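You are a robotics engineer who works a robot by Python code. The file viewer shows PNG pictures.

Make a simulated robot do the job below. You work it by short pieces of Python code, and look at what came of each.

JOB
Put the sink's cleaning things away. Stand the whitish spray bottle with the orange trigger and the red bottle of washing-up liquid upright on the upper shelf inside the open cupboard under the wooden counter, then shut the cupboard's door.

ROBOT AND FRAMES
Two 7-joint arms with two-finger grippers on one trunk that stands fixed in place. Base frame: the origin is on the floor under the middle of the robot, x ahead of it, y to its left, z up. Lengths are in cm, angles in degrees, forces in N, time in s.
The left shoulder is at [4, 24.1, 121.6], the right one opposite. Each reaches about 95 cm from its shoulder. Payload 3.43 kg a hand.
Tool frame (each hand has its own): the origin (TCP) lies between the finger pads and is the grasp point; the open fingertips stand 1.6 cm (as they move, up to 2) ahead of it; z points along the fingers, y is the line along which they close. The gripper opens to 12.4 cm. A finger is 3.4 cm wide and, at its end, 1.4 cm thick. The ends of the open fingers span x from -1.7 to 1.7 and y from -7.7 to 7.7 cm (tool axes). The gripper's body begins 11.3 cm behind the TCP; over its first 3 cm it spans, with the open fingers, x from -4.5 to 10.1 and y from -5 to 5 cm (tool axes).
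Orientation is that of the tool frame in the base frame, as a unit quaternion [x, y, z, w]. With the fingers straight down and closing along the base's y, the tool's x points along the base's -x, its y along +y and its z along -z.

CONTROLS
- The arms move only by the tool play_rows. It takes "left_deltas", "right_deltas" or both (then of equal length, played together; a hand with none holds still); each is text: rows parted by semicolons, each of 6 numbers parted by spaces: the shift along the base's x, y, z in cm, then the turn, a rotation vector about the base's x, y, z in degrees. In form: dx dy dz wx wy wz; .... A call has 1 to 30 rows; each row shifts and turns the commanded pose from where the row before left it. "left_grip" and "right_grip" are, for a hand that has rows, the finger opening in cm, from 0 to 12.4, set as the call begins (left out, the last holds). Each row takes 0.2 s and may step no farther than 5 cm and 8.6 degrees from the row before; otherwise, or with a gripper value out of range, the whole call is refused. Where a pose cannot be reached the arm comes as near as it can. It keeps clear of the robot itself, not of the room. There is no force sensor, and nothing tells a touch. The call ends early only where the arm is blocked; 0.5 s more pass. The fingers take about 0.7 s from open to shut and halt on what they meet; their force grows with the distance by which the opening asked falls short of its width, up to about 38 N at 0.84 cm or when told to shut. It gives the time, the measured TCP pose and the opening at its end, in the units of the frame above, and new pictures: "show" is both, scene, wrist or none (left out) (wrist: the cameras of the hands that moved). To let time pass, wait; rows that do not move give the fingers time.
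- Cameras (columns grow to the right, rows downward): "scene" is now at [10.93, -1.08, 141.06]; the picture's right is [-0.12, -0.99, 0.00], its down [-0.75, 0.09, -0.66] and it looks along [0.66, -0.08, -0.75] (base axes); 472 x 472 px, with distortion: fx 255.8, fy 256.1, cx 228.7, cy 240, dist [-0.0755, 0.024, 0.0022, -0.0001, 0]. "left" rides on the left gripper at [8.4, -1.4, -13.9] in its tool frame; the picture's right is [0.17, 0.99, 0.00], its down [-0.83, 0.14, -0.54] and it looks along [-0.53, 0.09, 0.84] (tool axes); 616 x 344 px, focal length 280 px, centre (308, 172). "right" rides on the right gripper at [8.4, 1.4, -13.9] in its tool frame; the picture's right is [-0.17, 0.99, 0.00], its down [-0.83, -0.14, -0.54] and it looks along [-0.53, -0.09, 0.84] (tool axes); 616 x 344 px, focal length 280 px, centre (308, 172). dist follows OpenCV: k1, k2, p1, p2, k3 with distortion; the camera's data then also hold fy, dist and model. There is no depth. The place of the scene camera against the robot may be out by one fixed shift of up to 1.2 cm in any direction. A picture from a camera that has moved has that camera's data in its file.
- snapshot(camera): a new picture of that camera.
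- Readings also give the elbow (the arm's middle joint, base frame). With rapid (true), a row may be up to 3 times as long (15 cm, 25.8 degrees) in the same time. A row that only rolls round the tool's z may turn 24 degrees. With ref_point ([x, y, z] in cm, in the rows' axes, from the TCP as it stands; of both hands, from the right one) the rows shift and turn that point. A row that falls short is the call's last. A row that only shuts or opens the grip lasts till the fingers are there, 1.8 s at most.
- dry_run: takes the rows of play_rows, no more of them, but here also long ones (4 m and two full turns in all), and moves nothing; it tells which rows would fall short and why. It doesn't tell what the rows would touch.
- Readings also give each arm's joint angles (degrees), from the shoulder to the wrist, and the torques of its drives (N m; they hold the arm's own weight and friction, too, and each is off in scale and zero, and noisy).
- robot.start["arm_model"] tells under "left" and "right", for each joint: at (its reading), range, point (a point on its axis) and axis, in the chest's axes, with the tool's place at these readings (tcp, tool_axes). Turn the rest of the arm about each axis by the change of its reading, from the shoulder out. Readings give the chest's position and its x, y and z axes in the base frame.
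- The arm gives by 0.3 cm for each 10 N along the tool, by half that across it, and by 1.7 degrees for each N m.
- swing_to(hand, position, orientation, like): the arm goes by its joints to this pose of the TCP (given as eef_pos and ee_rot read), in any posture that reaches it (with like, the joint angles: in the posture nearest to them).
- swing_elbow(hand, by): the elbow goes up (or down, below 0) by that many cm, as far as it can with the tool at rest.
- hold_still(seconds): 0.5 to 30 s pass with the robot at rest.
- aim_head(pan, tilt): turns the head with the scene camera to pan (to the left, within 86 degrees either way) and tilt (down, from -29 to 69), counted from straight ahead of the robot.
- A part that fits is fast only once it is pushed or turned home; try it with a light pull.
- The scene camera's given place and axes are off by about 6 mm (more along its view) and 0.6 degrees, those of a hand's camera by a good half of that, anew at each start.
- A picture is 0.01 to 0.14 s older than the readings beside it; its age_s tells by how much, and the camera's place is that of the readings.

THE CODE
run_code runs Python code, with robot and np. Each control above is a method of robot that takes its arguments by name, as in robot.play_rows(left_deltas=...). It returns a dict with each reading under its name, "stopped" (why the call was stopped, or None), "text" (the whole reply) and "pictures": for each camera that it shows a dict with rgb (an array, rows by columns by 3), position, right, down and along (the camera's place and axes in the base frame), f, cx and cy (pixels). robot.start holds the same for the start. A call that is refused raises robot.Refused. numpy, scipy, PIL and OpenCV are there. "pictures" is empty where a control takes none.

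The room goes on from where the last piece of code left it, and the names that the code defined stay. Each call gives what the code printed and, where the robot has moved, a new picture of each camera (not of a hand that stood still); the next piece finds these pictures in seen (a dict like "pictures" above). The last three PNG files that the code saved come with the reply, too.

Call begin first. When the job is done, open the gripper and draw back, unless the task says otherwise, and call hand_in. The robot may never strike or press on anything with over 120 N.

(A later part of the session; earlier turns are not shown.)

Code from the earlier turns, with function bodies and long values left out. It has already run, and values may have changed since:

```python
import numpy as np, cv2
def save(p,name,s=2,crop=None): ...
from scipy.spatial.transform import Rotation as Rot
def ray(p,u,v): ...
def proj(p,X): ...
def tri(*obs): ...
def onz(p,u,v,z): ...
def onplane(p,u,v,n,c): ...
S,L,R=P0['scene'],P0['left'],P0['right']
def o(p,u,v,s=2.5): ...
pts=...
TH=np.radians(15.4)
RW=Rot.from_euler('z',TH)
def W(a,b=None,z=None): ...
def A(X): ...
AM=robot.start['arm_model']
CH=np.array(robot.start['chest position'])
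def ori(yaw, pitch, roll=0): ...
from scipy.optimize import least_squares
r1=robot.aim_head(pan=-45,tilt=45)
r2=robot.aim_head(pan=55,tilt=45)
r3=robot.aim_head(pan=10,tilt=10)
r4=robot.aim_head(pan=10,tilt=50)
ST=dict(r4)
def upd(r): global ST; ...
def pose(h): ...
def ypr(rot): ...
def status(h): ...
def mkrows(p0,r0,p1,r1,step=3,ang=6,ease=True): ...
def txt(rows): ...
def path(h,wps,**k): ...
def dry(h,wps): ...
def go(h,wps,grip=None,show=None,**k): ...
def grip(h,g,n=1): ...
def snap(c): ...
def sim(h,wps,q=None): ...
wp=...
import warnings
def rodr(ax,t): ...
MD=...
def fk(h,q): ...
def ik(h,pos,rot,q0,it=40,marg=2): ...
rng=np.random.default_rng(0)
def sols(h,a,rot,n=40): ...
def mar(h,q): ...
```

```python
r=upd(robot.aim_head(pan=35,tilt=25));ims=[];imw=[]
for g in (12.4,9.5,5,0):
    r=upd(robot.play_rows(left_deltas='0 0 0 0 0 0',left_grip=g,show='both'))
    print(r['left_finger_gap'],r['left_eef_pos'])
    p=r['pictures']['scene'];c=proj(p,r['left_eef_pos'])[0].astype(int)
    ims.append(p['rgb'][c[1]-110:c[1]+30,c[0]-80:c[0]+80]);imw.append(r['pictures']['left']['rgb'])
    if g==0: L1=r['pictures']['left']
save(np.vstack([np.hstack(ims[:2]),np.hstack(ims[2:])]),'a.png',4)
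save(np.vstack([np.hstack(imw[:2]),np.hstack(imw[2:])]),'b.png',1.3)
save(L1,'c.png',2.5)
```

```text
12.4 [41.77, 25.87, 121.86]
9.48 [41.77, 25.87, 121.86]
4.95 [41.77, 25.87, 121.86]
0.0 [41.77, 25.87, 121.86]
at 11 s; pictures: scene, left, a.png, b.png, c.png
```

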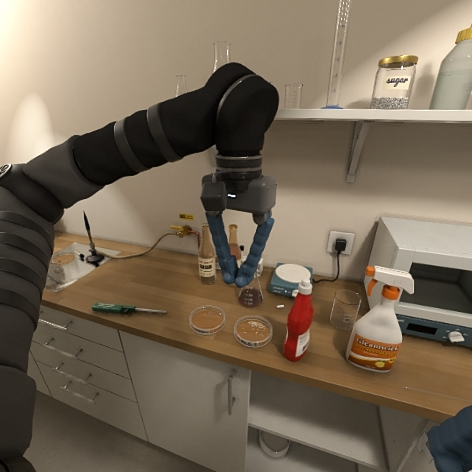

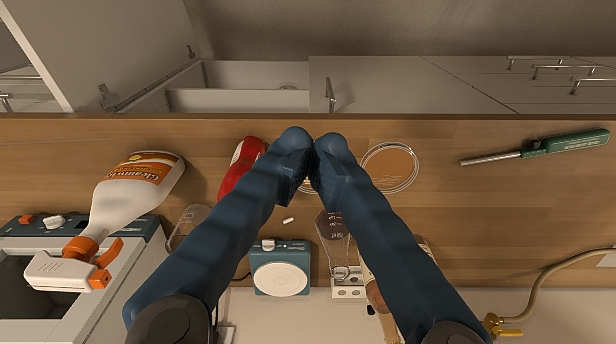

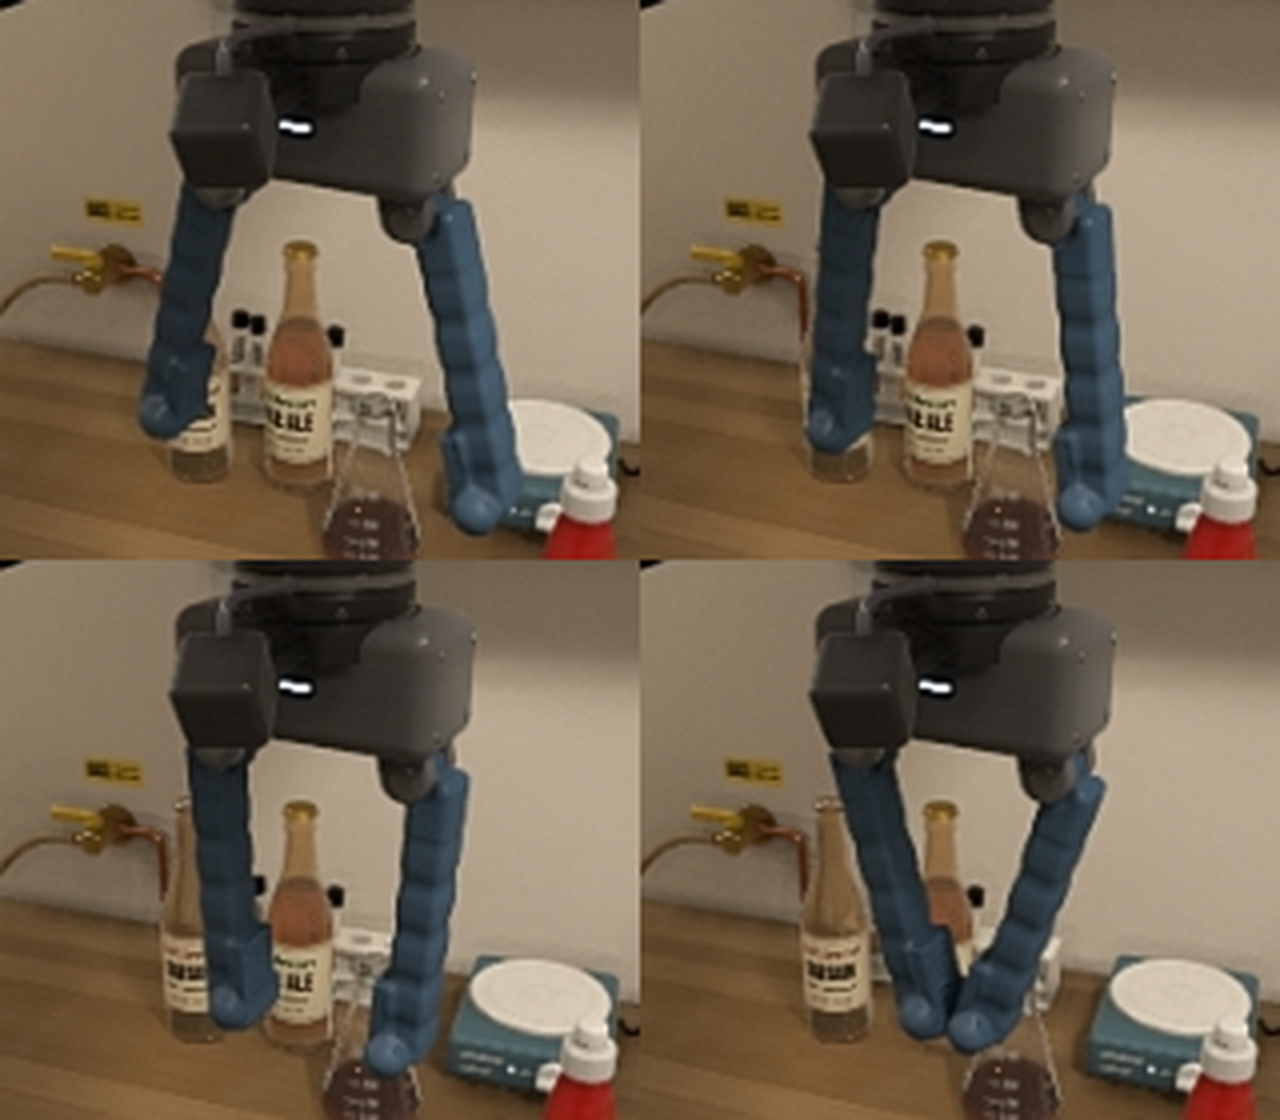

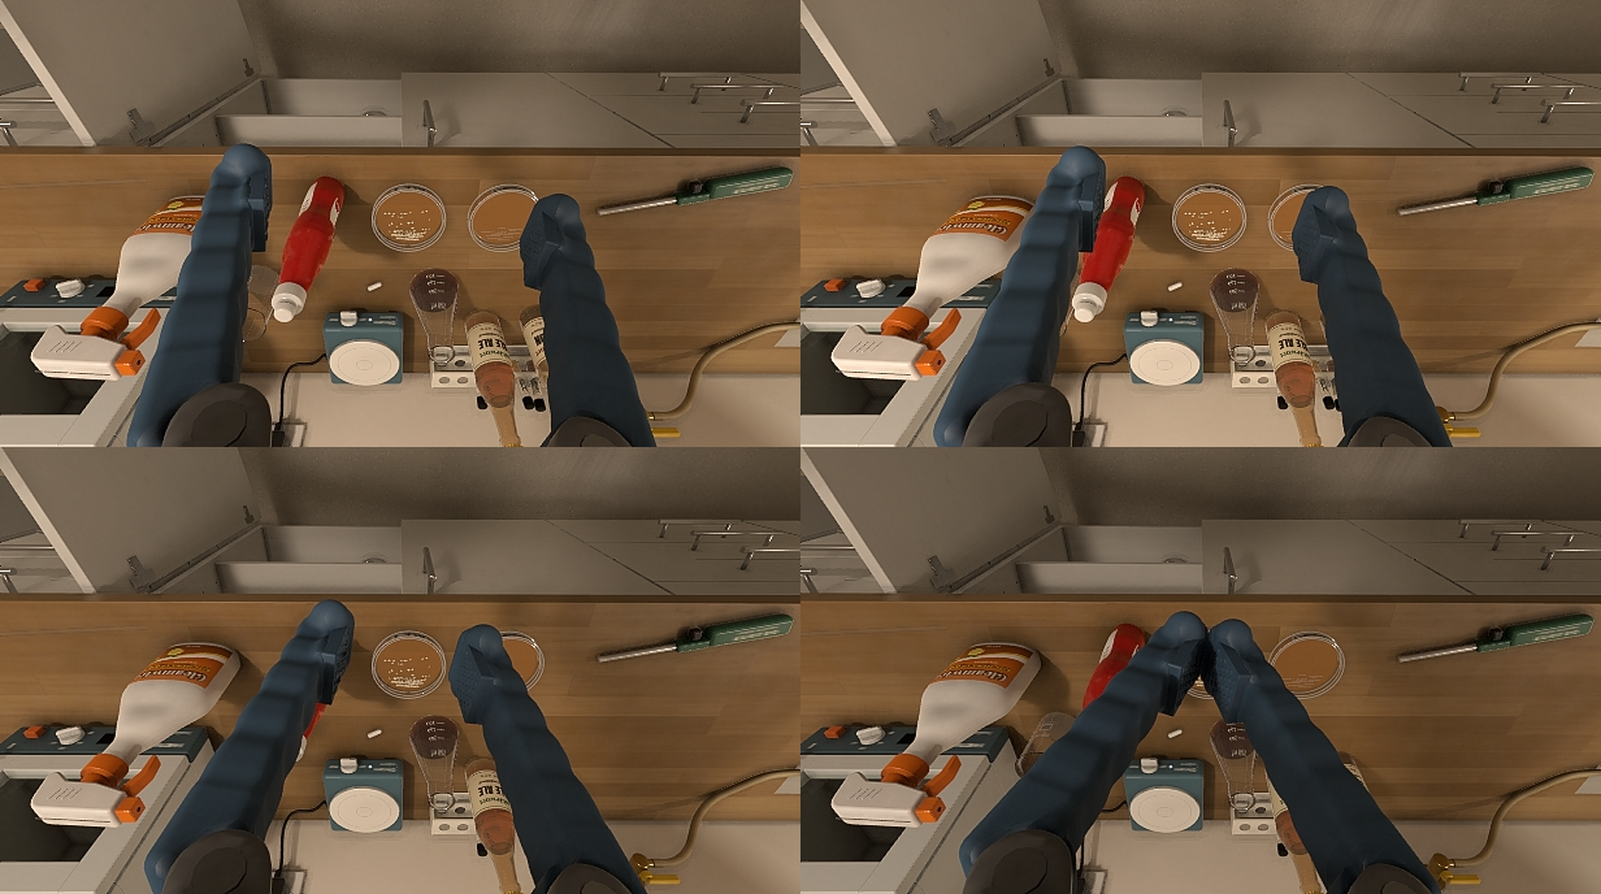

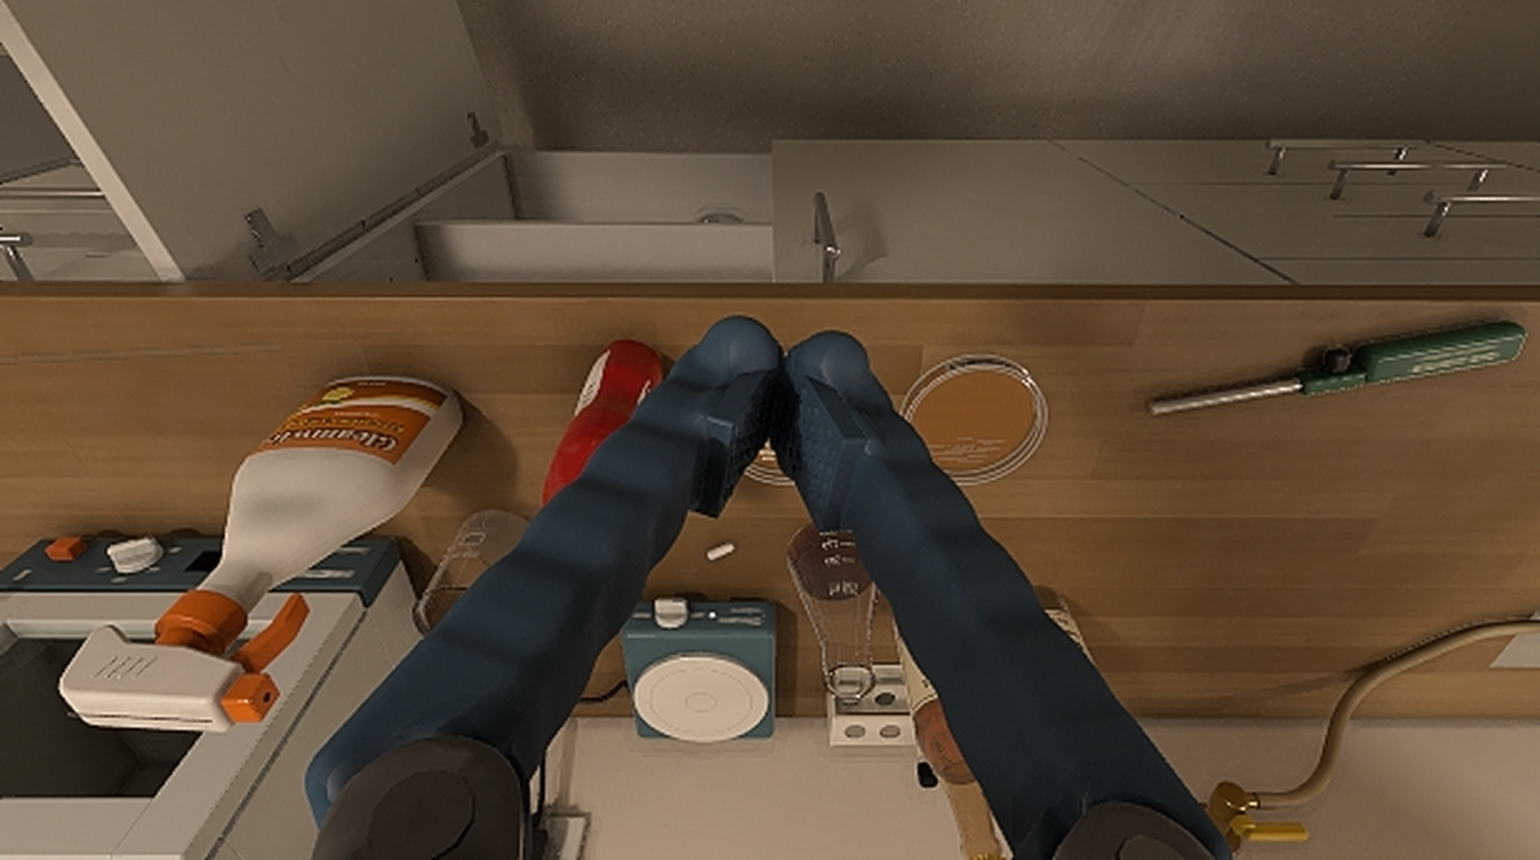

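```python
r=upd(robot.aim_head(pan=10,tilt=45));S2=r['pictures']['scene']
dry('right',[((45,-14,128),ori(0,90)),((62,-12,128),ori(0,90))])
r=go('right',[((45,-14,128),ori(0,90))],show='wrist');R1=r['pictures']['right']
r=go('right',[((62,-12,128),ori(0,90))],show='wrist');R2=r['pictures']['right']
save(R1,'a.png',2.5);save(R2,'b.png',2.5)
```

```text
right hand would fall short: row 2 (row 2: joint 7 at its end (1 is at the shoulder); short by 17.0 cm and 1.0 degrees; no clear posture reaches the last pose from here; it does with the tool turned by [26.0, -15.0, 0.0] degrees about the base axes)
right room [ 45.4  -14.04 128.06] ypr [55.51 89.49 55.96] gap 12.4 q [134.4, 13.8, -103.5, 79.3, -87.9, 119.1, -172.3] elbow [ 21.32 -37.05 146.4 ] tq [19.37, 2.85, 8.5, -5.01, 0.03, -0.05, 0.03]
right room [ 45.4  -14.05 128.08] ypr [45.2  89.43 45.66] gap 12.4 q [134.4, 13.9, -103.4, 79.4, -87.9, 119.0, -172.3] elbow [ 21.31 -36.89 146.13] tq [18.41, 2.82, 8.88, -4.88, 0.01, 0.0, 0.03]
at 15 s; pictures: scene, right, a.png, b.png
```

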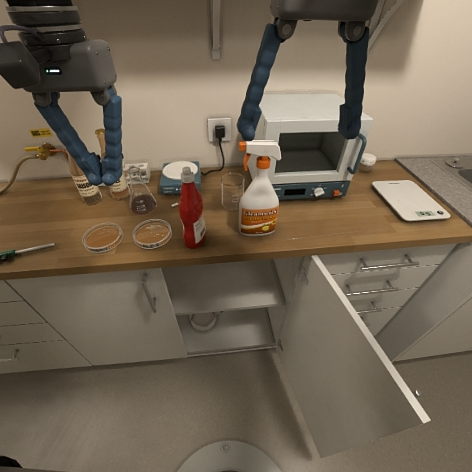

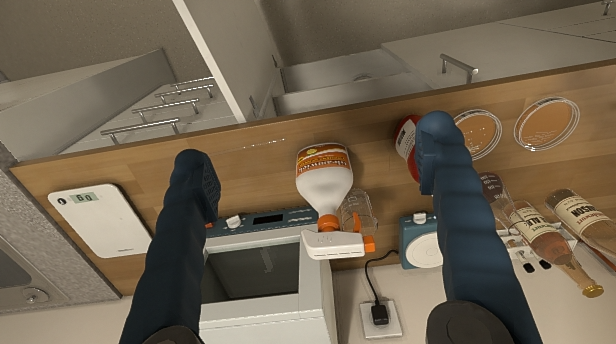

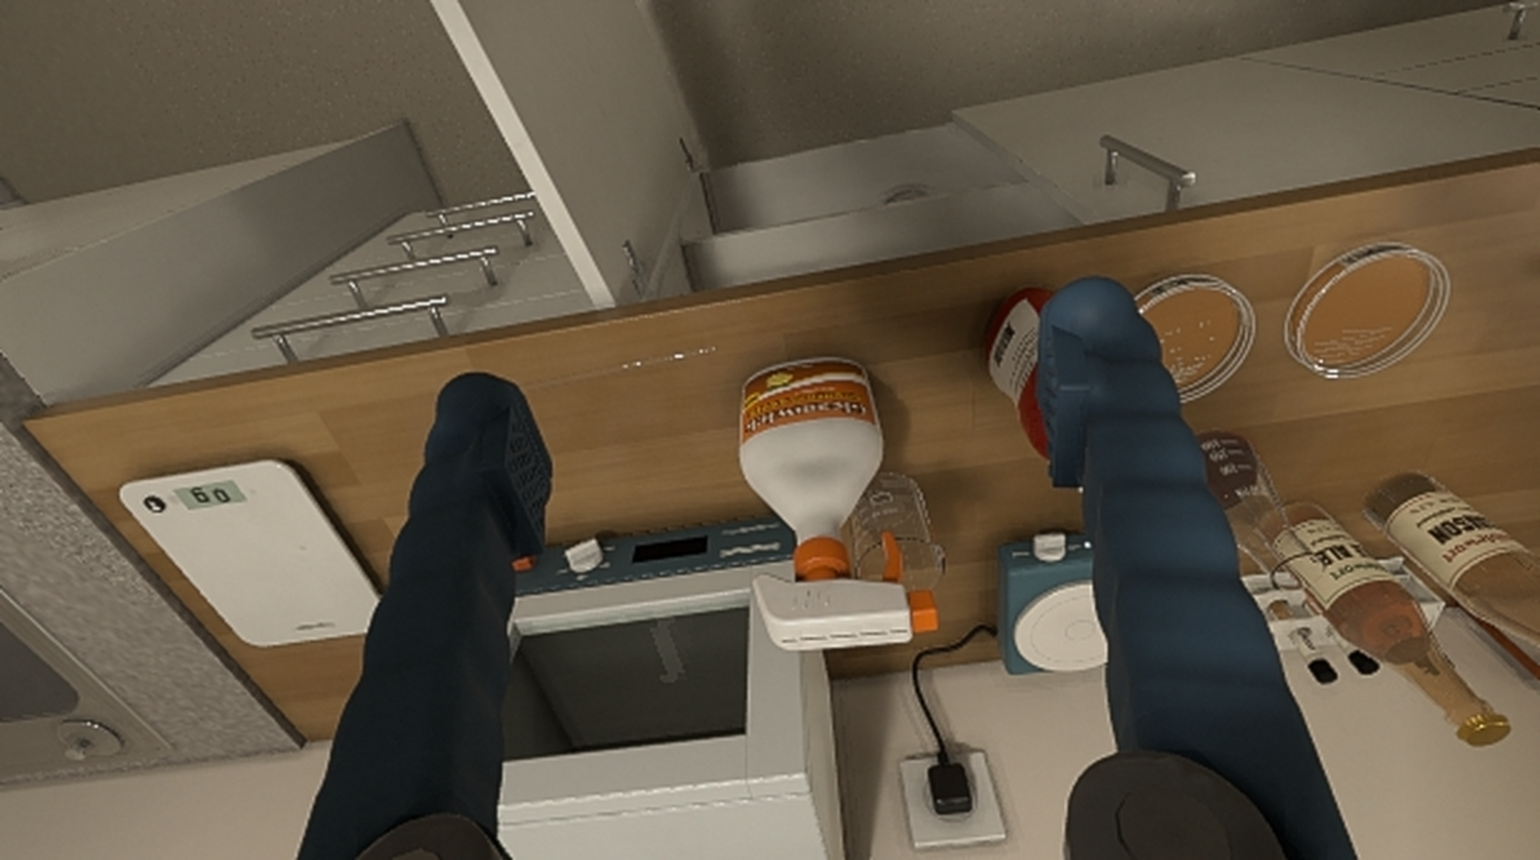

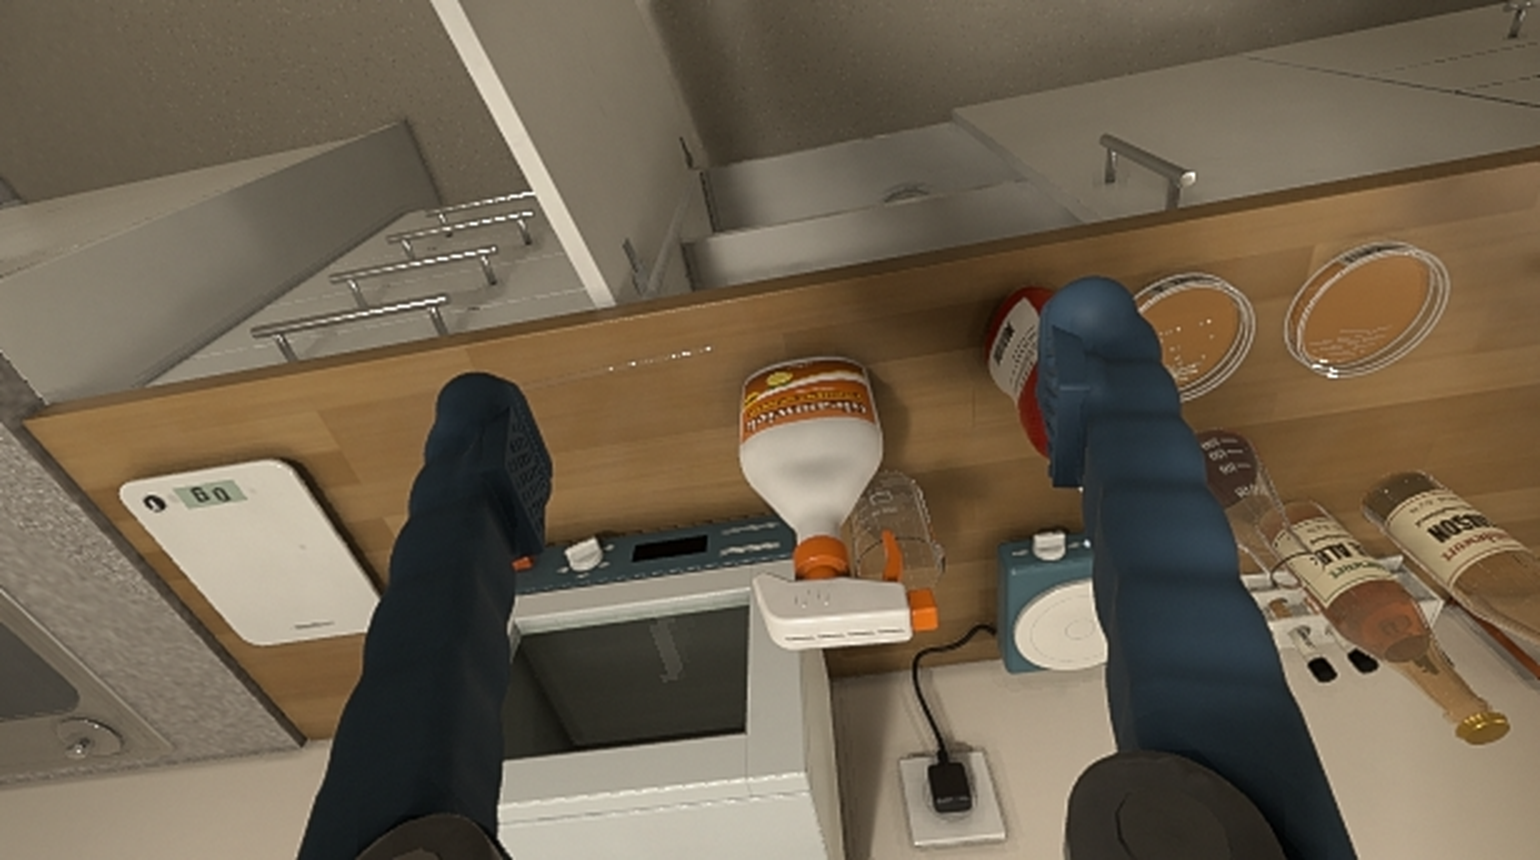

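```python
_go=go
def go(h,wps,grip=None,show=None,force=False,**k):
    x=dry(h,wps)
    if 'fall short' in x['text'] and 'would fall short' in x['text'] and not force: raise RuntimeError('dry run failed')
    return _go(h,wps,grip=grip,show=show,**k)
x=dry('right',[((32,-25,122),ori(-15,90)),((26,-42,116),ori(-35,85))]);print(x.keys())
dry('left',[((40,18,126),ori(-9,88))])
for a,rr in [((52,20,128),ori(0,10)),((55,10,125),ori(0,20)),((50,30,128),ori(20,10)),((45,40,125),ori(40,10))]:
    ss=sols('left',a,rr,40)
    s2=sorted([q for q in ss if q[5]<0],key=lambda q:-mar('left',q))[:4];print(a)
    for q in s2: print('    ',q.round(0),'m %.0f'%mar('left',q),'elb',A(fk('left',q)[2][3]).round(0))
```

```text
every row is in reach
dict_keys(['stopped', 'text', 'every row is in reach', 'pictures'])
every row is in reach
(52, 20, 128)
(55, 10, 125)
(50, 30, 128)
(45, 40, 125)
at 15 s; pictures: scene
```

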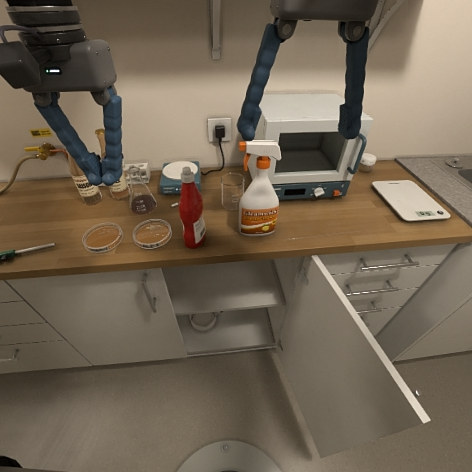

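```python
go('right',[((32,-25,122),ori(-15,90)),((26,-42,116),ori(-35,85))])
for a,rr in [((58,0,125),ori(0,30)),((50,-5,120),ori(0,40)),((50,-10,122),ori(-15,30)),((52,-14,108),ori(-5,25)),((67,-14,102),ori(-5,25)),((50,-10,105),ori(-5,25)),((50,-10,90),ori(-5,25)),((45,0,120),ori(-20,70)),((52,-14,108),ori(-5,35))]:
    ss=sols('left',a,rr,40)
    s2=sorted([q for q in ss if q[5]<0],key=lambda q:-mar('left',q))[:4];print(a,ypr(rr))
    for q in s2: print('    ',q.round(0),'m %.0f'%mar('left',q),'elb',A(fk('left',q)[2][3]).round(0))
```

```text
every row is in reach
right room [ 25.8  -41.96 116.06] ypr [-34.65  85.12   0.33] gap 12.4 q [144.6, 71.6, -115.7, 127.5, -109.2, 124.5, -149.8] elbow [ -2.29 -59.23 132.43] tq [11.02, -9.88, 8.85, -3.68, -0.05, 0.05, -0.05]
(58, 0, 125) [ 0. 30. -0.]
     [ 105.   35.  -77.  125.  108. -145.  148.] m 19 elb [ 45.  32. 130.]
     [ 156.   21. -134.  125.   95.  -78.  136.] m 13 elb [ 29.  29. 153.]
     [  97.   33.  -69.  125.  115. -159.  155.] m 5 elb [ 46.  30. 127.]
     [ -64.  144.   91.  125.  104. -130.  144.] m 2 elb [ 43.  33. 135.]
(50, -5, 120) [ 0. 40. -0.]
     [ 137.   22. -109.  127.  113. -104.  149.] m 17 elb [ 37.  26. 147.]
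     [ 122.   25.  -94.  127.  118. -127.  158.] m 14 elb [ 42.  26. 140.]
(50, -10, 122) [-15.  30.   0.]
     [ 111.   24.  -85.  130.  102. -129.  147.] m 14 elb [ 45.  25. 134.]
     [  93.   20.  -68.  130.  116. -162.  160.] m 2 elb [ 47.  22. 125.]
(52, -14, 108) [-5. 25.  0.]
     [  38.   -4.  -53.  122.   28. -148.  103.] m 16 elb [32. 11. 94.]
     [  32.   -9.  -48.  122.   14. -138.   88.] m 14 elb [28.  9. 92.]
     [  31.  -10.  -48.  122.   12. -136.   86.] m 13 elb [28.  9. 92.]
     [  44.    0.  -57.  122.   44. -158.  120.] m 6 elb [35. 13. 97.]
(67, -14, 102) [-5. 25.  0.]
     [  75.   18.  -87.  101.   48. -113.  127.] m 41 elb [ 46.  21. 112.]
     [  59.   15.  -68.  101.   35. -114.  111.] m 38 elb [ 43.  20. 104.]
     [  96.   15. -112.  101.   59. -103.  143.] m 29 elb [ 47.  19. 124.]
     [  41.    3.  -45.  101.   13. -107.   84.] m 26 elb [35. 15. 95.]
(50, -10, 105) [-5. 25.  0.]
     [  21.   -8.  -46.  130.    3. -128.   77.] m 14 elb [23. 11. 89.]
     [  22.   -7.  -47.  130.    4. -130.   79.] m 14 elb [23. 12. 89.]
     [  10.  -19.  -40.  130.  -16. -109.   55.] m 4 elb [14.  7. 89.]
     [   8.  -21.  -39.  130.  -18. -107.   52.] m 2 elb [13.  6. 89.]
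(50, -10, 90) [-5. 25.  0.]
     [  35.   17.  -75.  119.   19. -130.  123.] m 25 elb [33. 24. 92.]
     [  29.   15.  -70.  119.   12. -125.  115.] m 25 elb [30. 24. 91.]
     [  14.    8.  -55.  119.   -7. -109.   92.] m 25 elb [21. 22. 86.]
     [  11.    5.  -53.  119.  -11. -105.   87.] m 25 elb [19. 21. 86.]
(45, 0, 120) [-20.  70.   0.]
     [ 117.   39.  -81.  122.  142. -119.  120.] m 22 elb [ 42.  35. 136.]
     [ -64.  141.  100.  122.  143. -120.  121.] m 2 elb [ 42.  35. 135.]
     [-31. 145.  62. 122. 140. -83.  95.] m 2 elb [ 32.  36. 148.]
(52, -14, 108) [-5. 35.  0.]
     [ 121.    6. -117.  119.   92. -103.  160.] m 12 elb [ 41.  15. 140.]
     [  35.  -14.  -42.  119.   32. -154.   96.] m 9 elb [28.  6. 94.]
     [  33.  -16.  -41.  119.   27. -151.   91.] m 7 elb [27.  5. 94.]
     [  87.   13.  -87.  119.   98. -151.  165.] m 7 elb [ 47.  18. 120.]
at 19 s; pictures: scene, right
```

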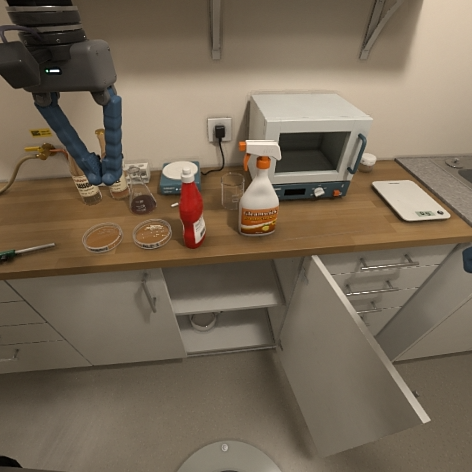

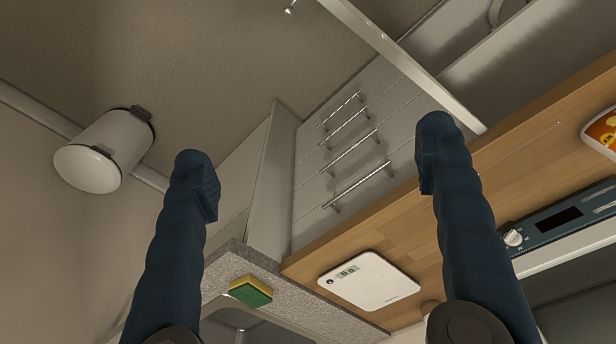

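```python
S3=seen['scene'];R3=seen['right']
def ortho(p,z,a0,a1,b0,b1,s=20,grid=5):
    aa,bb=np.meshgrid(np.arange(a1,a0,-1/s),np.arange(b1,b0,-1/s),indexing='ij')
    X=RW.apply(np.stack([aa.ravel(),bb.ravel(),np.full(aa.size,z)],1))
    uv=proj(p,X).reshape(*aa.shape,2).astype(np.float32)
    im=cv2.remap(p['rgb'],uv[...,0],uv[...,1],cv2.INTER_CUBIC)
    if grid:
      for a in range(int(np.ceil(a0/grid)*grid),int(a1)+1,grid):
        for b in range(int(np.ceil(b0/grid)*grid),int(b1)+1,grid):
            c=(int((b1-b)*s),int((a1-a)*s));cv2.drawMarker(im,c,(0,255,0),cv2.MARKER_CROSS,7,1)
            if a==np.ceil(a0/grid)*grid: cv2.putText(im,str(b),(c[0]+2,c[1]-3),0,.4,(0,255,255),1)
            if b==np.floor((b1-.1)/grid)*grid: cv2.putText(im,str(a),(c[0]+2,c[1]+12),0,.4,(255,255,0),1)
    return im
ims=[ortho(p,91,53,78,-26,22,16) for p in (L,L1,R,R2,S,S3)]
save(np.vstack([np.hstack(ims[0:2]),np.hstack(ims[2:4]),np.hstack(ims[4:6])]),'a.png',1)
for nm,ob in {'rod end':[o(L1,281,347),o(R,858,565),o(R2,716,347)],'corner':[o(R,232,688),o(R2,22,421),(R3,281,273)],'red top':[o(L,546,601),o(R,1383,780),o(S,253,407)],
 'nozzle':[o(L1,263,698),o(R2,936,607)],'head back':[o(L1,108,627),o(R2,752,577)],'lemon':[o(L1,337,396),o(R,929,594),o(R2,778,379)],'switch':[o(L,65,548),o(R,686,761)],'knob':[o(L,134,553),o(R,747,755),o(R2,583,553)],'petri2':[o(L1,974,419),o(R2,1367,309)]}.items():
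    X,e=tri(*ob);print(nm,A(X),e)
```

```text
rod end [ 60.75 -21.25  90.63] [0.21, 0.2, 0.12]
corner [ 57.41 -81.96  90.05] [0.32, 0.05, 0.29]
red top [ 63.41   3.13 112.41] [0.21, 0.05, 0.23]
nozzle [ 65.75  -8.88 115.97] [0.13, 0.13]
head back [ 65.52 -18.78 112.15] [0.16, 0.16]
lemon [ 63.08 -16.53  93.39] [0.1, 0.06, 0.06]
switch [ 77.13 -43.16  93.48] [0.03, 0.03]
knob [ 77.11 -36.95  94.25] [0.14, 0.02, 0.16]
petri2 [65.58 28.71 92.29] [0.12, 0.12]
at 19 s; pictures: a.png
```

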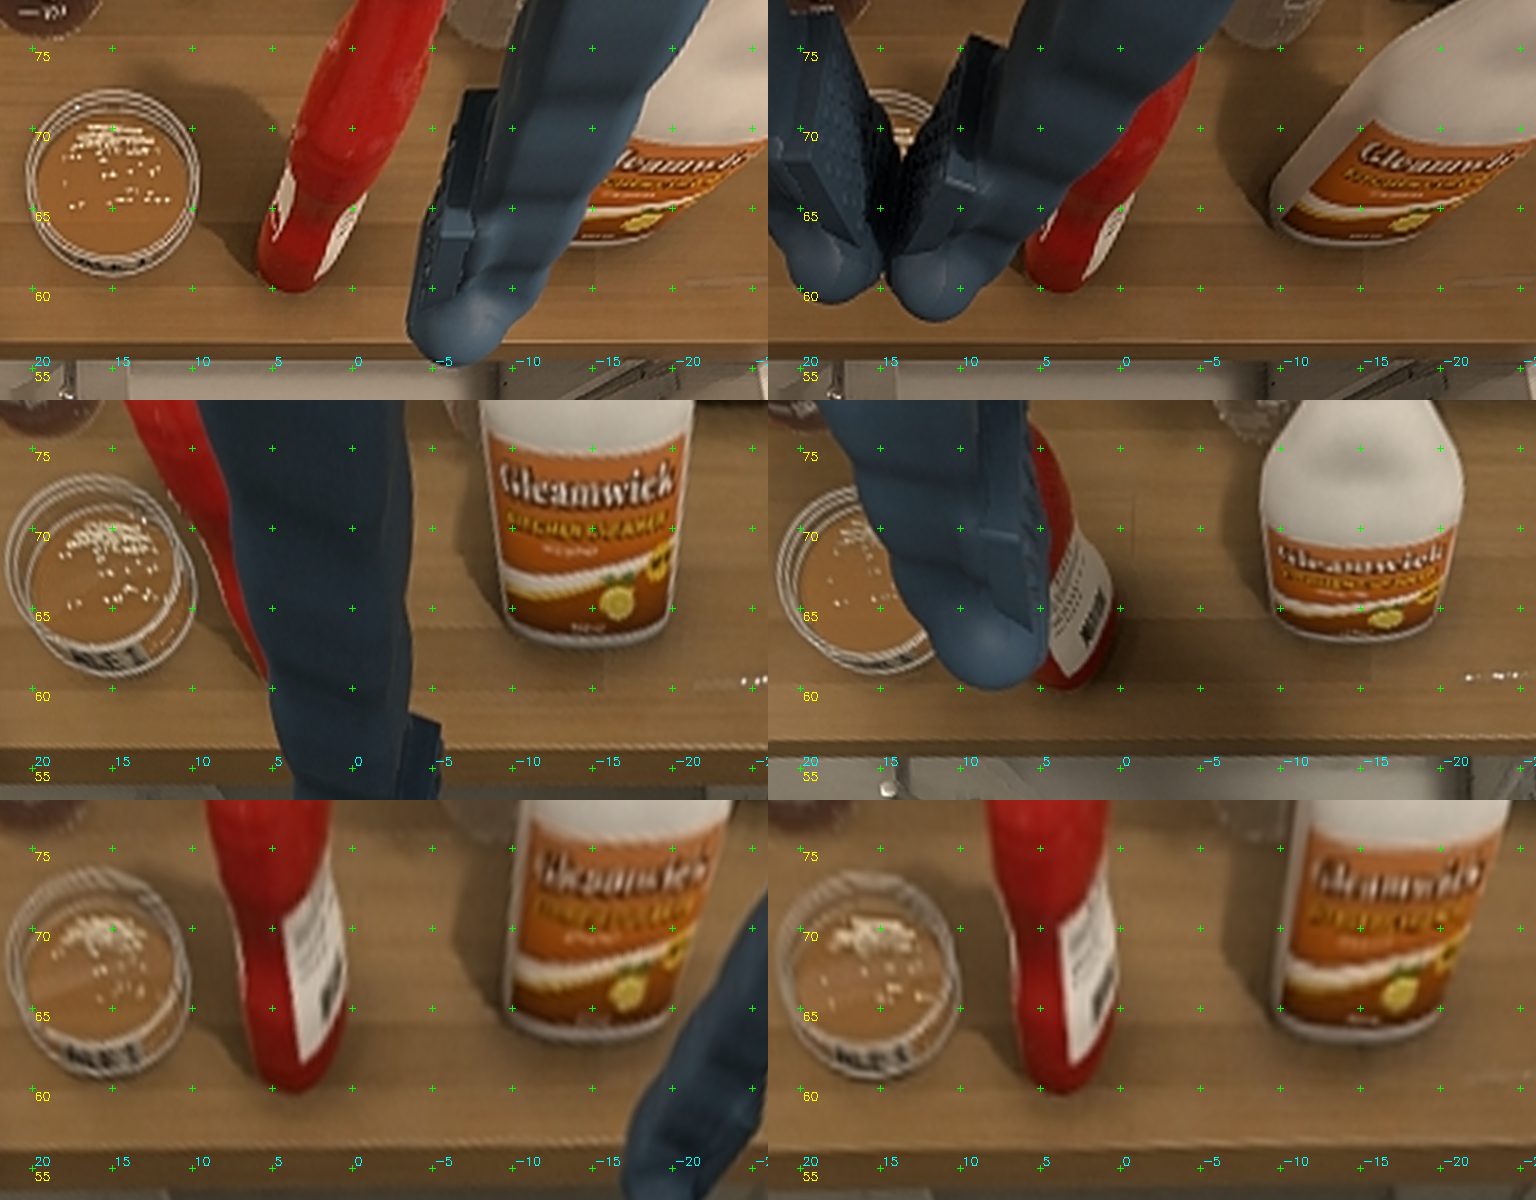

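```python
for a,rr in [((42,-12,126),ori(-45,10)),((45,-8,126),ori(-40,0)),((40,-15,122),ori(-50,20)),((40,-12,105),ori(-40,20)),((48,-10,105),ori(-25,20)),((48,-14,104),ori(-10,20)),((53,-14,106),ori(0,20)),((65.7,-14.5,101),ori(0,20)),((53,4,106),ori(-12,20)),((50,-2,104),ori(-25,20)),((63.4,3,103),ori(-12,20)),((70,-9,64),ori(-15,20))]:
    ss=sols('left',a,rr,40)
    s2=sorted([q for q in ss if q[5]<0],key=lambda q:q[0]);print(a,ypr(rr))
    for q in s2[::max(1,len(s2)//4)]: print('    ',q.round(0),'m %.0f'%mar('left',q),'elb',A(fk('left',q)[2][3]).round(0))
```

```text
(42, -12, 126) [-45.  10.  -0.]
(45, -8, 126) [-40.   0.   0.]
(40, -15, 122) [-50.  20.   0.]
(40, -12, 105) [-40.  20.  -0.]
(48, -10, 105) [-25.  20.   0.]
     [ -3. -21. -31. 141.  -2. -89.  21.] m 2 elb [ 7.  8. 88.]
     [ -3. -21. -31. 141.  -1. -89.  22.] m 2 elb [ 7.  8. 88.]
     [  35.   20.  -60.  141.   27. -123.   94.] m 3 elb [34. 26. 94.]
     [ 131.   -4. -142.  141.   58. -102. -170.] m 2 elb [ 37.  10. 144.]
(48, -14, 104) [-10.  20.   0.]
     [  2. -21. -44. 127. -27. -92.  48.] m 2 elb [ 9.  7. 88.]
     [  2. -21. -44. 127. -27. -92.  48.] m 2 elb [ 9.  7. 88.]
     [  2. -21. -44. 127. -27. -92.  48.] m 2 elb [ 9.  7. 88.]
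     [  10.  -13.  -48.  127.  -18. -105.   61.] m 10 elb [15. 10. 87.]
     [  15.   -9.  -51.  127.  -12. -112.   69.] m 14 elb [19. 11. 87.]
     [  41.    7.  -69.  127.   32. -149.  120.] m 15 elb [35. 17. 95.]
(53, -14, 106) [ 0. 20.  0.]
     [  15.  -21.  -41.  117.  -25. -104.   62.] m 2 elb [17.  5. 90.]
     [  16.  -20.  -41.  117.  -24. -105.   63.] m 3 elb [17.  5. 90.]
     [  24.  -12.  -47.  117.  -10. -119.   78.] m 11 elb [23.  8. 90.]
     [  25.  -11.  -48.  117.   -8. -121.   80.] m 12 elb [24.  8. 90.]
     [  30.   -8.  -51.  117.    0. -129.   89.] m 15 elb [27. 10. 91.]
     [  37.   -2.  -57.  117.   16. -140.  104.] m 21 elb [32. 12. 93.]
     [  47.    3.  -66.  117.   41. -158.  130.] m 6 elb [37. 14. 98.]
(65.7, -14.5, 101) [ 0. 20.  0.]
     [ 23. -21. -25.  98. -27. -82.  57.] m 2 elb [21.  4. 92.]
     [  47.    7.  -58.   98.   15. -114.  103.] m 30 elb [37. 16. 98.]
     [  76.   14.  -93.   98.   49. -122.  140.] m 32 elb [ 46.  19. 113.]
     [ 100.    7. -121.   98.   65. -109.  158.] m 14 elb [ 46.  14. 126.]
(53, 4, 106) [-12.  20.   0.]
(50, -2, 104) [-25.  20.   0.]
(63.4, 3, 103) [-12.  20.   0.]
     [-64. 145.  39. 130.  38. -93. 156.] m 2 elb [ 43.  33. 133.]
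     [-64. 145.  39. 130.  38. -93. 156.] m 2 elb [ 43.  33. 133.]
     [ 12. -19.   0. 130.  10. -83.  13.] m 4 elb [17.  8. 88.]
     [ 12. -21.   1. 130.  10. -82.  11.] m 2 elb [16.  7. 89.]
     [ 30.  35. -40. 130.  24. -98.  83.] m 14 elb [33. 36. 96.]
(70, -9, 64) [-15.  20.   0.]
     [  19.  -13.   -1.   46. -120.  -13.  117.] m 10 elb [22. 10. 89.]
     [ 21.  -4. -25.  46. -83. -24. 110.] m 19 elb [24. 15. 88.]
     [ 29.   6. -56.  46. -54. -40. 120.] m 29 elb [29. 18. 90.]
     [ 34.   8. -72.  46. -41. -47. 128.] m 31 elb [32. 19. 92.]
     [  52.    6. -121.   46.   -6.  -62.  154.] m 18 elb [38. 16. 98.]
     [  58.    1. -141.   46.    8.  -64.  165.] m 6 elb [ 39.  13. 100.]
at 19 s; pictures: none, as the robot has not moved
```

```python
print('wall',A(onz(*o(L,900,718),90.4)))
q0=np.array(ST['left_joint angles'])
q0,e=ik('left',W(42,10,133),ori(-12,88),q0,it=100);print(q0,e)
for a,rr in [((52,-14,133),ori(-10,-10)),((50,-18,133),ori(-20,0)),((54,-14,133),ori(0,-20))]:
    ss=sols('left',a,rr,40)
    s2=sorted([q for q in ss if q[5]<0],key=lambda q:q[0]);print(a,ypr(rr))
    for q in s2[::max(1,len(s2)//4)]:
        T=np.array([A(fk('left',q0+(q-q0)*t)[0]) for t in np.linspace(0,1,21)])
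        print('    ',q.round(0),'m %.0f'%mar('left',q),'elb',A(fk('left',q)[2][3]).round(0),T.min(0),T.max(0))
```

```text
wall [103.36  27.38  90.4 ]
[ 136.9    44.06  -89.26  102.08 -109.53  147.82 -170.  ] 0.003354602275361558
(52, -14, 133) [-10. -10.   0.]
     [ 40. -21. -40. 126. -20. -98.  46.] m 2 elb [29.  2. 97.] [ 18.89 -30.41 124.5 ] [ 52.    10.   152.33]
     [ 40. -21. -40. 126. -20. -98.  46.] m 2 elb [29.  2. 97.] [ 18.89 -30.41 124.5 ] [ 52.    10.   152.33]
     [ 40. -21. -40. 126. -20. -98.  46.] m 2 elb [29.  2. 97.] [ 18.96 -30.41 124.53] [ 52.    10.   152.32]
     [  42.  -18.  -41.  126.  -17. -101.   50.] m 5 elb [30.  3. 98.] [ 19.96 -30.32 124.94] [ 52.   10.  152.1]
     [  42.  -18.  -41.  126.  -17. -101.   50.] m 5 elb [30.  3. 98.] [ 20.   -30.32 124.96] [ 52.    10.   152.09]
     [  54.   -7.  -49.  126.   -1. -119.   72.] m 16 elb [ 38.   8. 102.] [ 24.86 -29.7  126.99] [ 52.    10.   150.97]
     [  59.   -3.  -52.  126.    7. -126.   81.] m 18 elb [ 40.  10. 104.] [ 26.4  -29.45 127.54] [ 52.    10.   150.64]
(50, -18, 133) [-20.   0.   0.]
     [  59.  -11.  -46.  125.   23. -132.   79.] m 12 elb [ 38.   5. 105.] [ 22.78 -29.36 128.37] [ 50.    10.   153.44]
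     [  84.    7.  -64.  125.   59. -147.  124.] m 17 elb [ 46.  14. 119.] [ 28.26 -28.81 130.18] [ 50.11  10.   150.87]
     [  99.   12.  -76.  125.   70. -143.  138.] m 19 elb [ 46.  17. 128.] [ 29.27 -28.93 130.61] [ 50.25  10.   149.44]
     [ 127.   13. -100.  125.   75. -122.  152.] m 19 elb [ 40.  19. 143.] [ 28.77 -30.37 130.98] [ 50.    10.   144.95]
     [ 135.   11. -107.  125.   76. -114.  155.] m 17 elb [ 37.  19. 147.] [ 28.26 -30.99 131.01] [ 50.    10.   142.93]
(54, -14, 133) [  0. -20.  -0.]
     [ 36. -21. -41. 117. -44. -80.  49.] m 2 elb [27.  2. 96.] [ 23.25 -33.37 123.45] [ 54.    10.   148.99]
     [ 36. -20. -41. 117. -44. -81.  50.] m 3 elb [27.  2. 96.] [ 23.35 -33.36 123.5 ] [ 54.    10.   148.97]
     [ 39. -17. -43. 117. -41. -86.  54.] m 6 elb [29.  4. 96.] [ 24.63 -33.17 124.12] [ 54.    10.   148.82]
     [ 45. -12. -47. 117. -33. -96.  62.] m 11 elb [33.  6. 98.] [ 27.   -32.75 125.15] [ 54.    10.   148.57]
     [ 45. -12. -47. 117. -33. -96.  62.] m 11 elb [33.  6. 98.] [ 27.04 -32.74 125.17] [ 54.    10.   148.56]
     [  51.   -6.  -52.  117.  -23. -107.   72.] m 17 elb [ 37.   8. 101.] [ 29.54 -32.19 126.19] [ 54.    10.   148.27]
     [ 131.    1. -120.  117.   98. -161. -164.] m 3 elb [ 37.  12. 144.] [ 33.85 -32.64 130.47] [ 56.87  10.   140.88]
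at 19 s; pictures: none, as the robot has not moved
```

```python
go('left',[((42,10,130),ori(-12,88))])
try:
    r=upd(robot.swing_to(hand='left',position=W(50,-16,130).tolist(),orientation=ori(-15,-5).as_quat().tolist(),like=[55,-6,-50,125,5,-125,78]))
    status('left')
except robot.Refused as e: print('refused',e)
```

```text
every row is in reach
left room [ 42.06  10.13 130.12] ypr [-2.31 88.25  9.53] gap 0.0 q [136.5, 45.8, -92.1, 106.6, -104.3, 139.9, -163.4] elbow [ 35.04  40.41 141.62] tq [17.61, -4.82, 4.83, -5.46, 0.05, 0.17, -0.06]
left room [ 50.   -16.01 130.18] ypr [-15.24  -4.78   0.16] gap 0.0 q [133.2, 7.1, -112.1, 128.2, 80.8, -129.8, 171.6] elbow [ 37.37  16.44 145.9 ] tq [19.42, 3.83, 4.58, -5.03, -0.67, -1.46, 0.01]
at 28 s; pictures: scene, left
```

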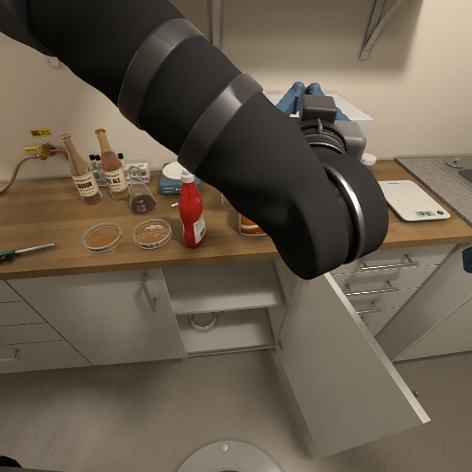

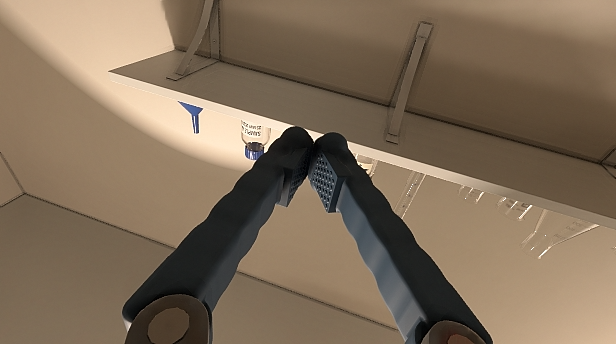

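```python
r=upd(robot.swing_elbow(hand='left',by=-42));status('left');print(r['text'][:300])
dry('left',[((50,-14,108),ori(-5,15)),((48,-12,95),ori(-5,20)),((46,-8,72),ori(-5,25)),((70,-9,66),ori(-12,22))]);
```

```text
Traceback (most recent call last):
  File "code15", line 2, in <module>
    r=upd(robot.swing_elbow(hand='left',by=-42));status('left');print(r['text'][:300])
          ~~~~~~~~~~~~~~~~~^^^^^^^^^^^^^^^^^^^^
Refused: -42 is not a number from -40 to 40
at 28 s; pictures: none, as the robot has not moved
```

```python
r=upd(robot.swing_elbow(hand='left',by=-40));status('left');print(r['text'][:300])
dry('left',[((50,-14,108),ori(-5,15)),((48,-12,95),ori(-5,20)),((46,-8,72),ori(-5,25)),((70,-9,66),ori(-12,22))]);
```

```text
left room [ 50.   -15.99 130.15] ypr [-15.08  -4.78  -0.01] gap 0.0 q [62.1, -0.5, -57.3, 128.2, 22.7, -137.0, 95.0] elbow [ 41.39  10.42 106.05] tq [20.54, -2.82, 4.44, 2.2, -0.66, 0.03, -0.05]
clock: 30.1
left_eef_pos: [52.45, -2.14, 130.15]
left_ee_rot: [-0.002, 0.677, 0.002, 0.736]
left_finger_gap: 0.0
left_joint angles: [62.1, -0.5, -57.3, 128.2, 22.7, -137.0, 95.0]
left_joint torques: [20.54, -2.82, 4.44, 2.2, -0.66, 0.03, -0.05]
left_elbow: [37.14, 21.04, 106.05]
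right_eef_pos: [36.0
every row is in reach
at 30 s; pictures: scene
```

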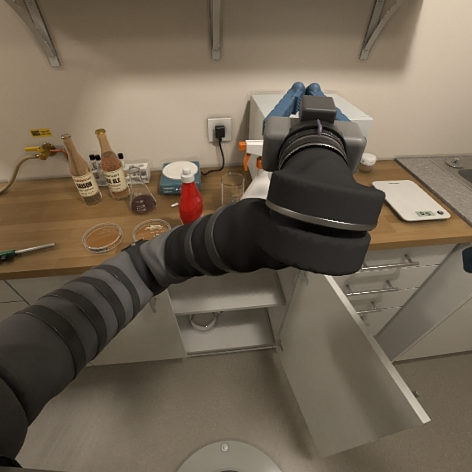

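```python
r=go('left',[((50,-14,106),ori(-4,18))],grip=12.4,show='wrist');L2=r['pictures']['left']
def saveL(p,name,s=2.5): save(p['rgb'][::-1,::-1].copy(),name,s)
saveL(L2,'a.png')
```

```text
every row is in reach
left room [ 49.97 -14.11 106.05] ypr [-3.76 17.84 -0.14] gap 12.4 q [35.9, -0.3, -61.8, 122.5, 15.9, -142.2, 106.4] elbow [31.14 13.31 92.67] tq [16.86, -6.7, 3.86, 5.43, -0.69, -0.38, -0.04]
at 33 s; pictures: scene, left, a.png
```

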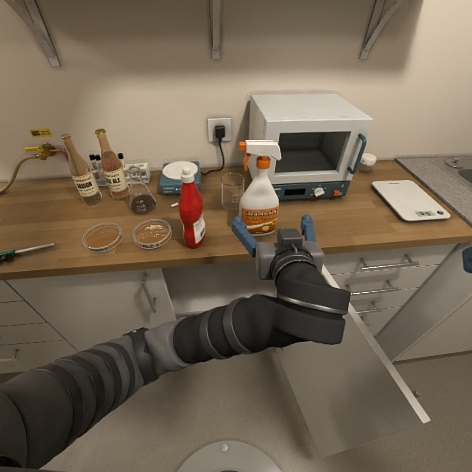

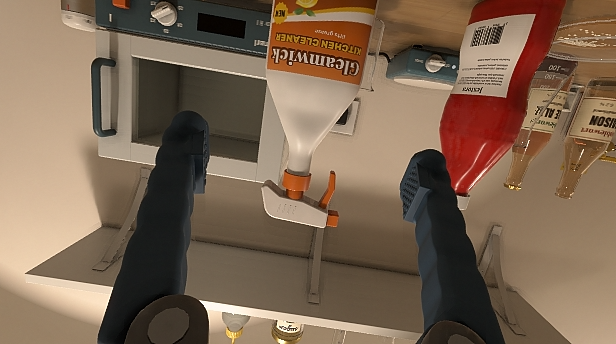

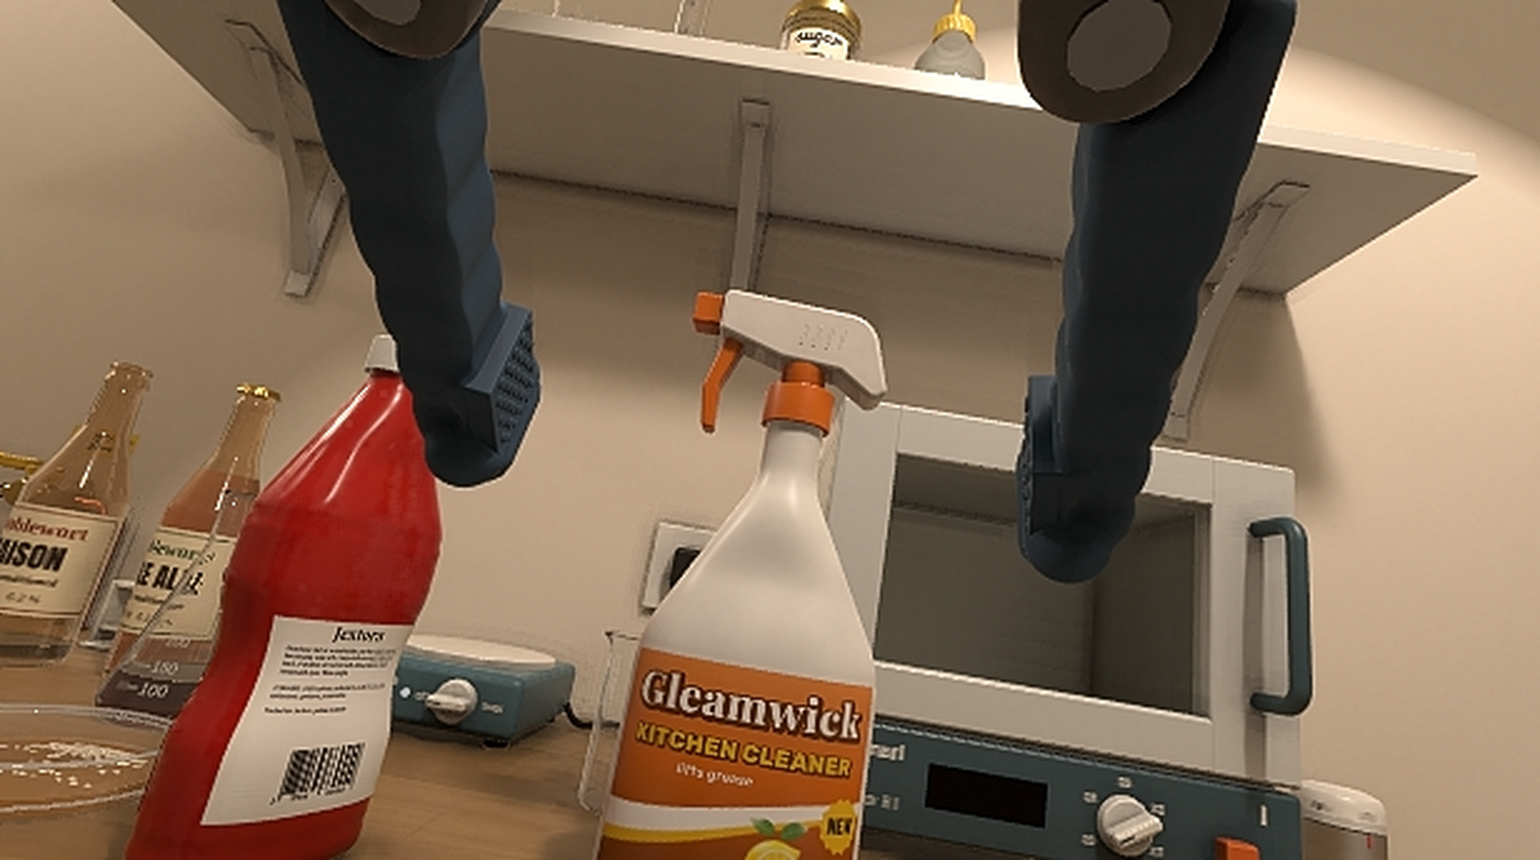

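```python
r=go('left',[((48,-12,95),ori(-4,20)),((48,-10,78),ori(-4,32))],show='both');L3=r['pictures']['left'];S4=r['pictures']['scene']
r=go('left',[((50,-4,64),ori(-4,34))],show='both');L4=r['pictures']['left']
saveL(L3,'a.png');saveL(L4,'b.png')
```

```text
every row is in reach
left room [47.94 -9.94 77.82] ypr [-3.74 31.79  0.37] gap 12.4 q [26.8, 16.5, -77.2, 107.0, 9.9, -115.5, 123.2] elbow [28.56 25.12 89.83] tq [14.57, -2.8, 3.91, 8.0, -0.75, -0.44, -0.06]
every row is in reach
left room [49.97 -3.86 63.93] ypr [-4.19 34.03  0.04] gap 12.4 q [27.7, 22.3, -86.8, 90.1, 0.6, -93.3, 131.6] elbow [28.93 28.8  90.59] tq [15.3, -0.51, 3.7, 6.52, -0.77, -0.57, -0.07]
at 38 s; pictures: scene, left, a.png, b.png
```

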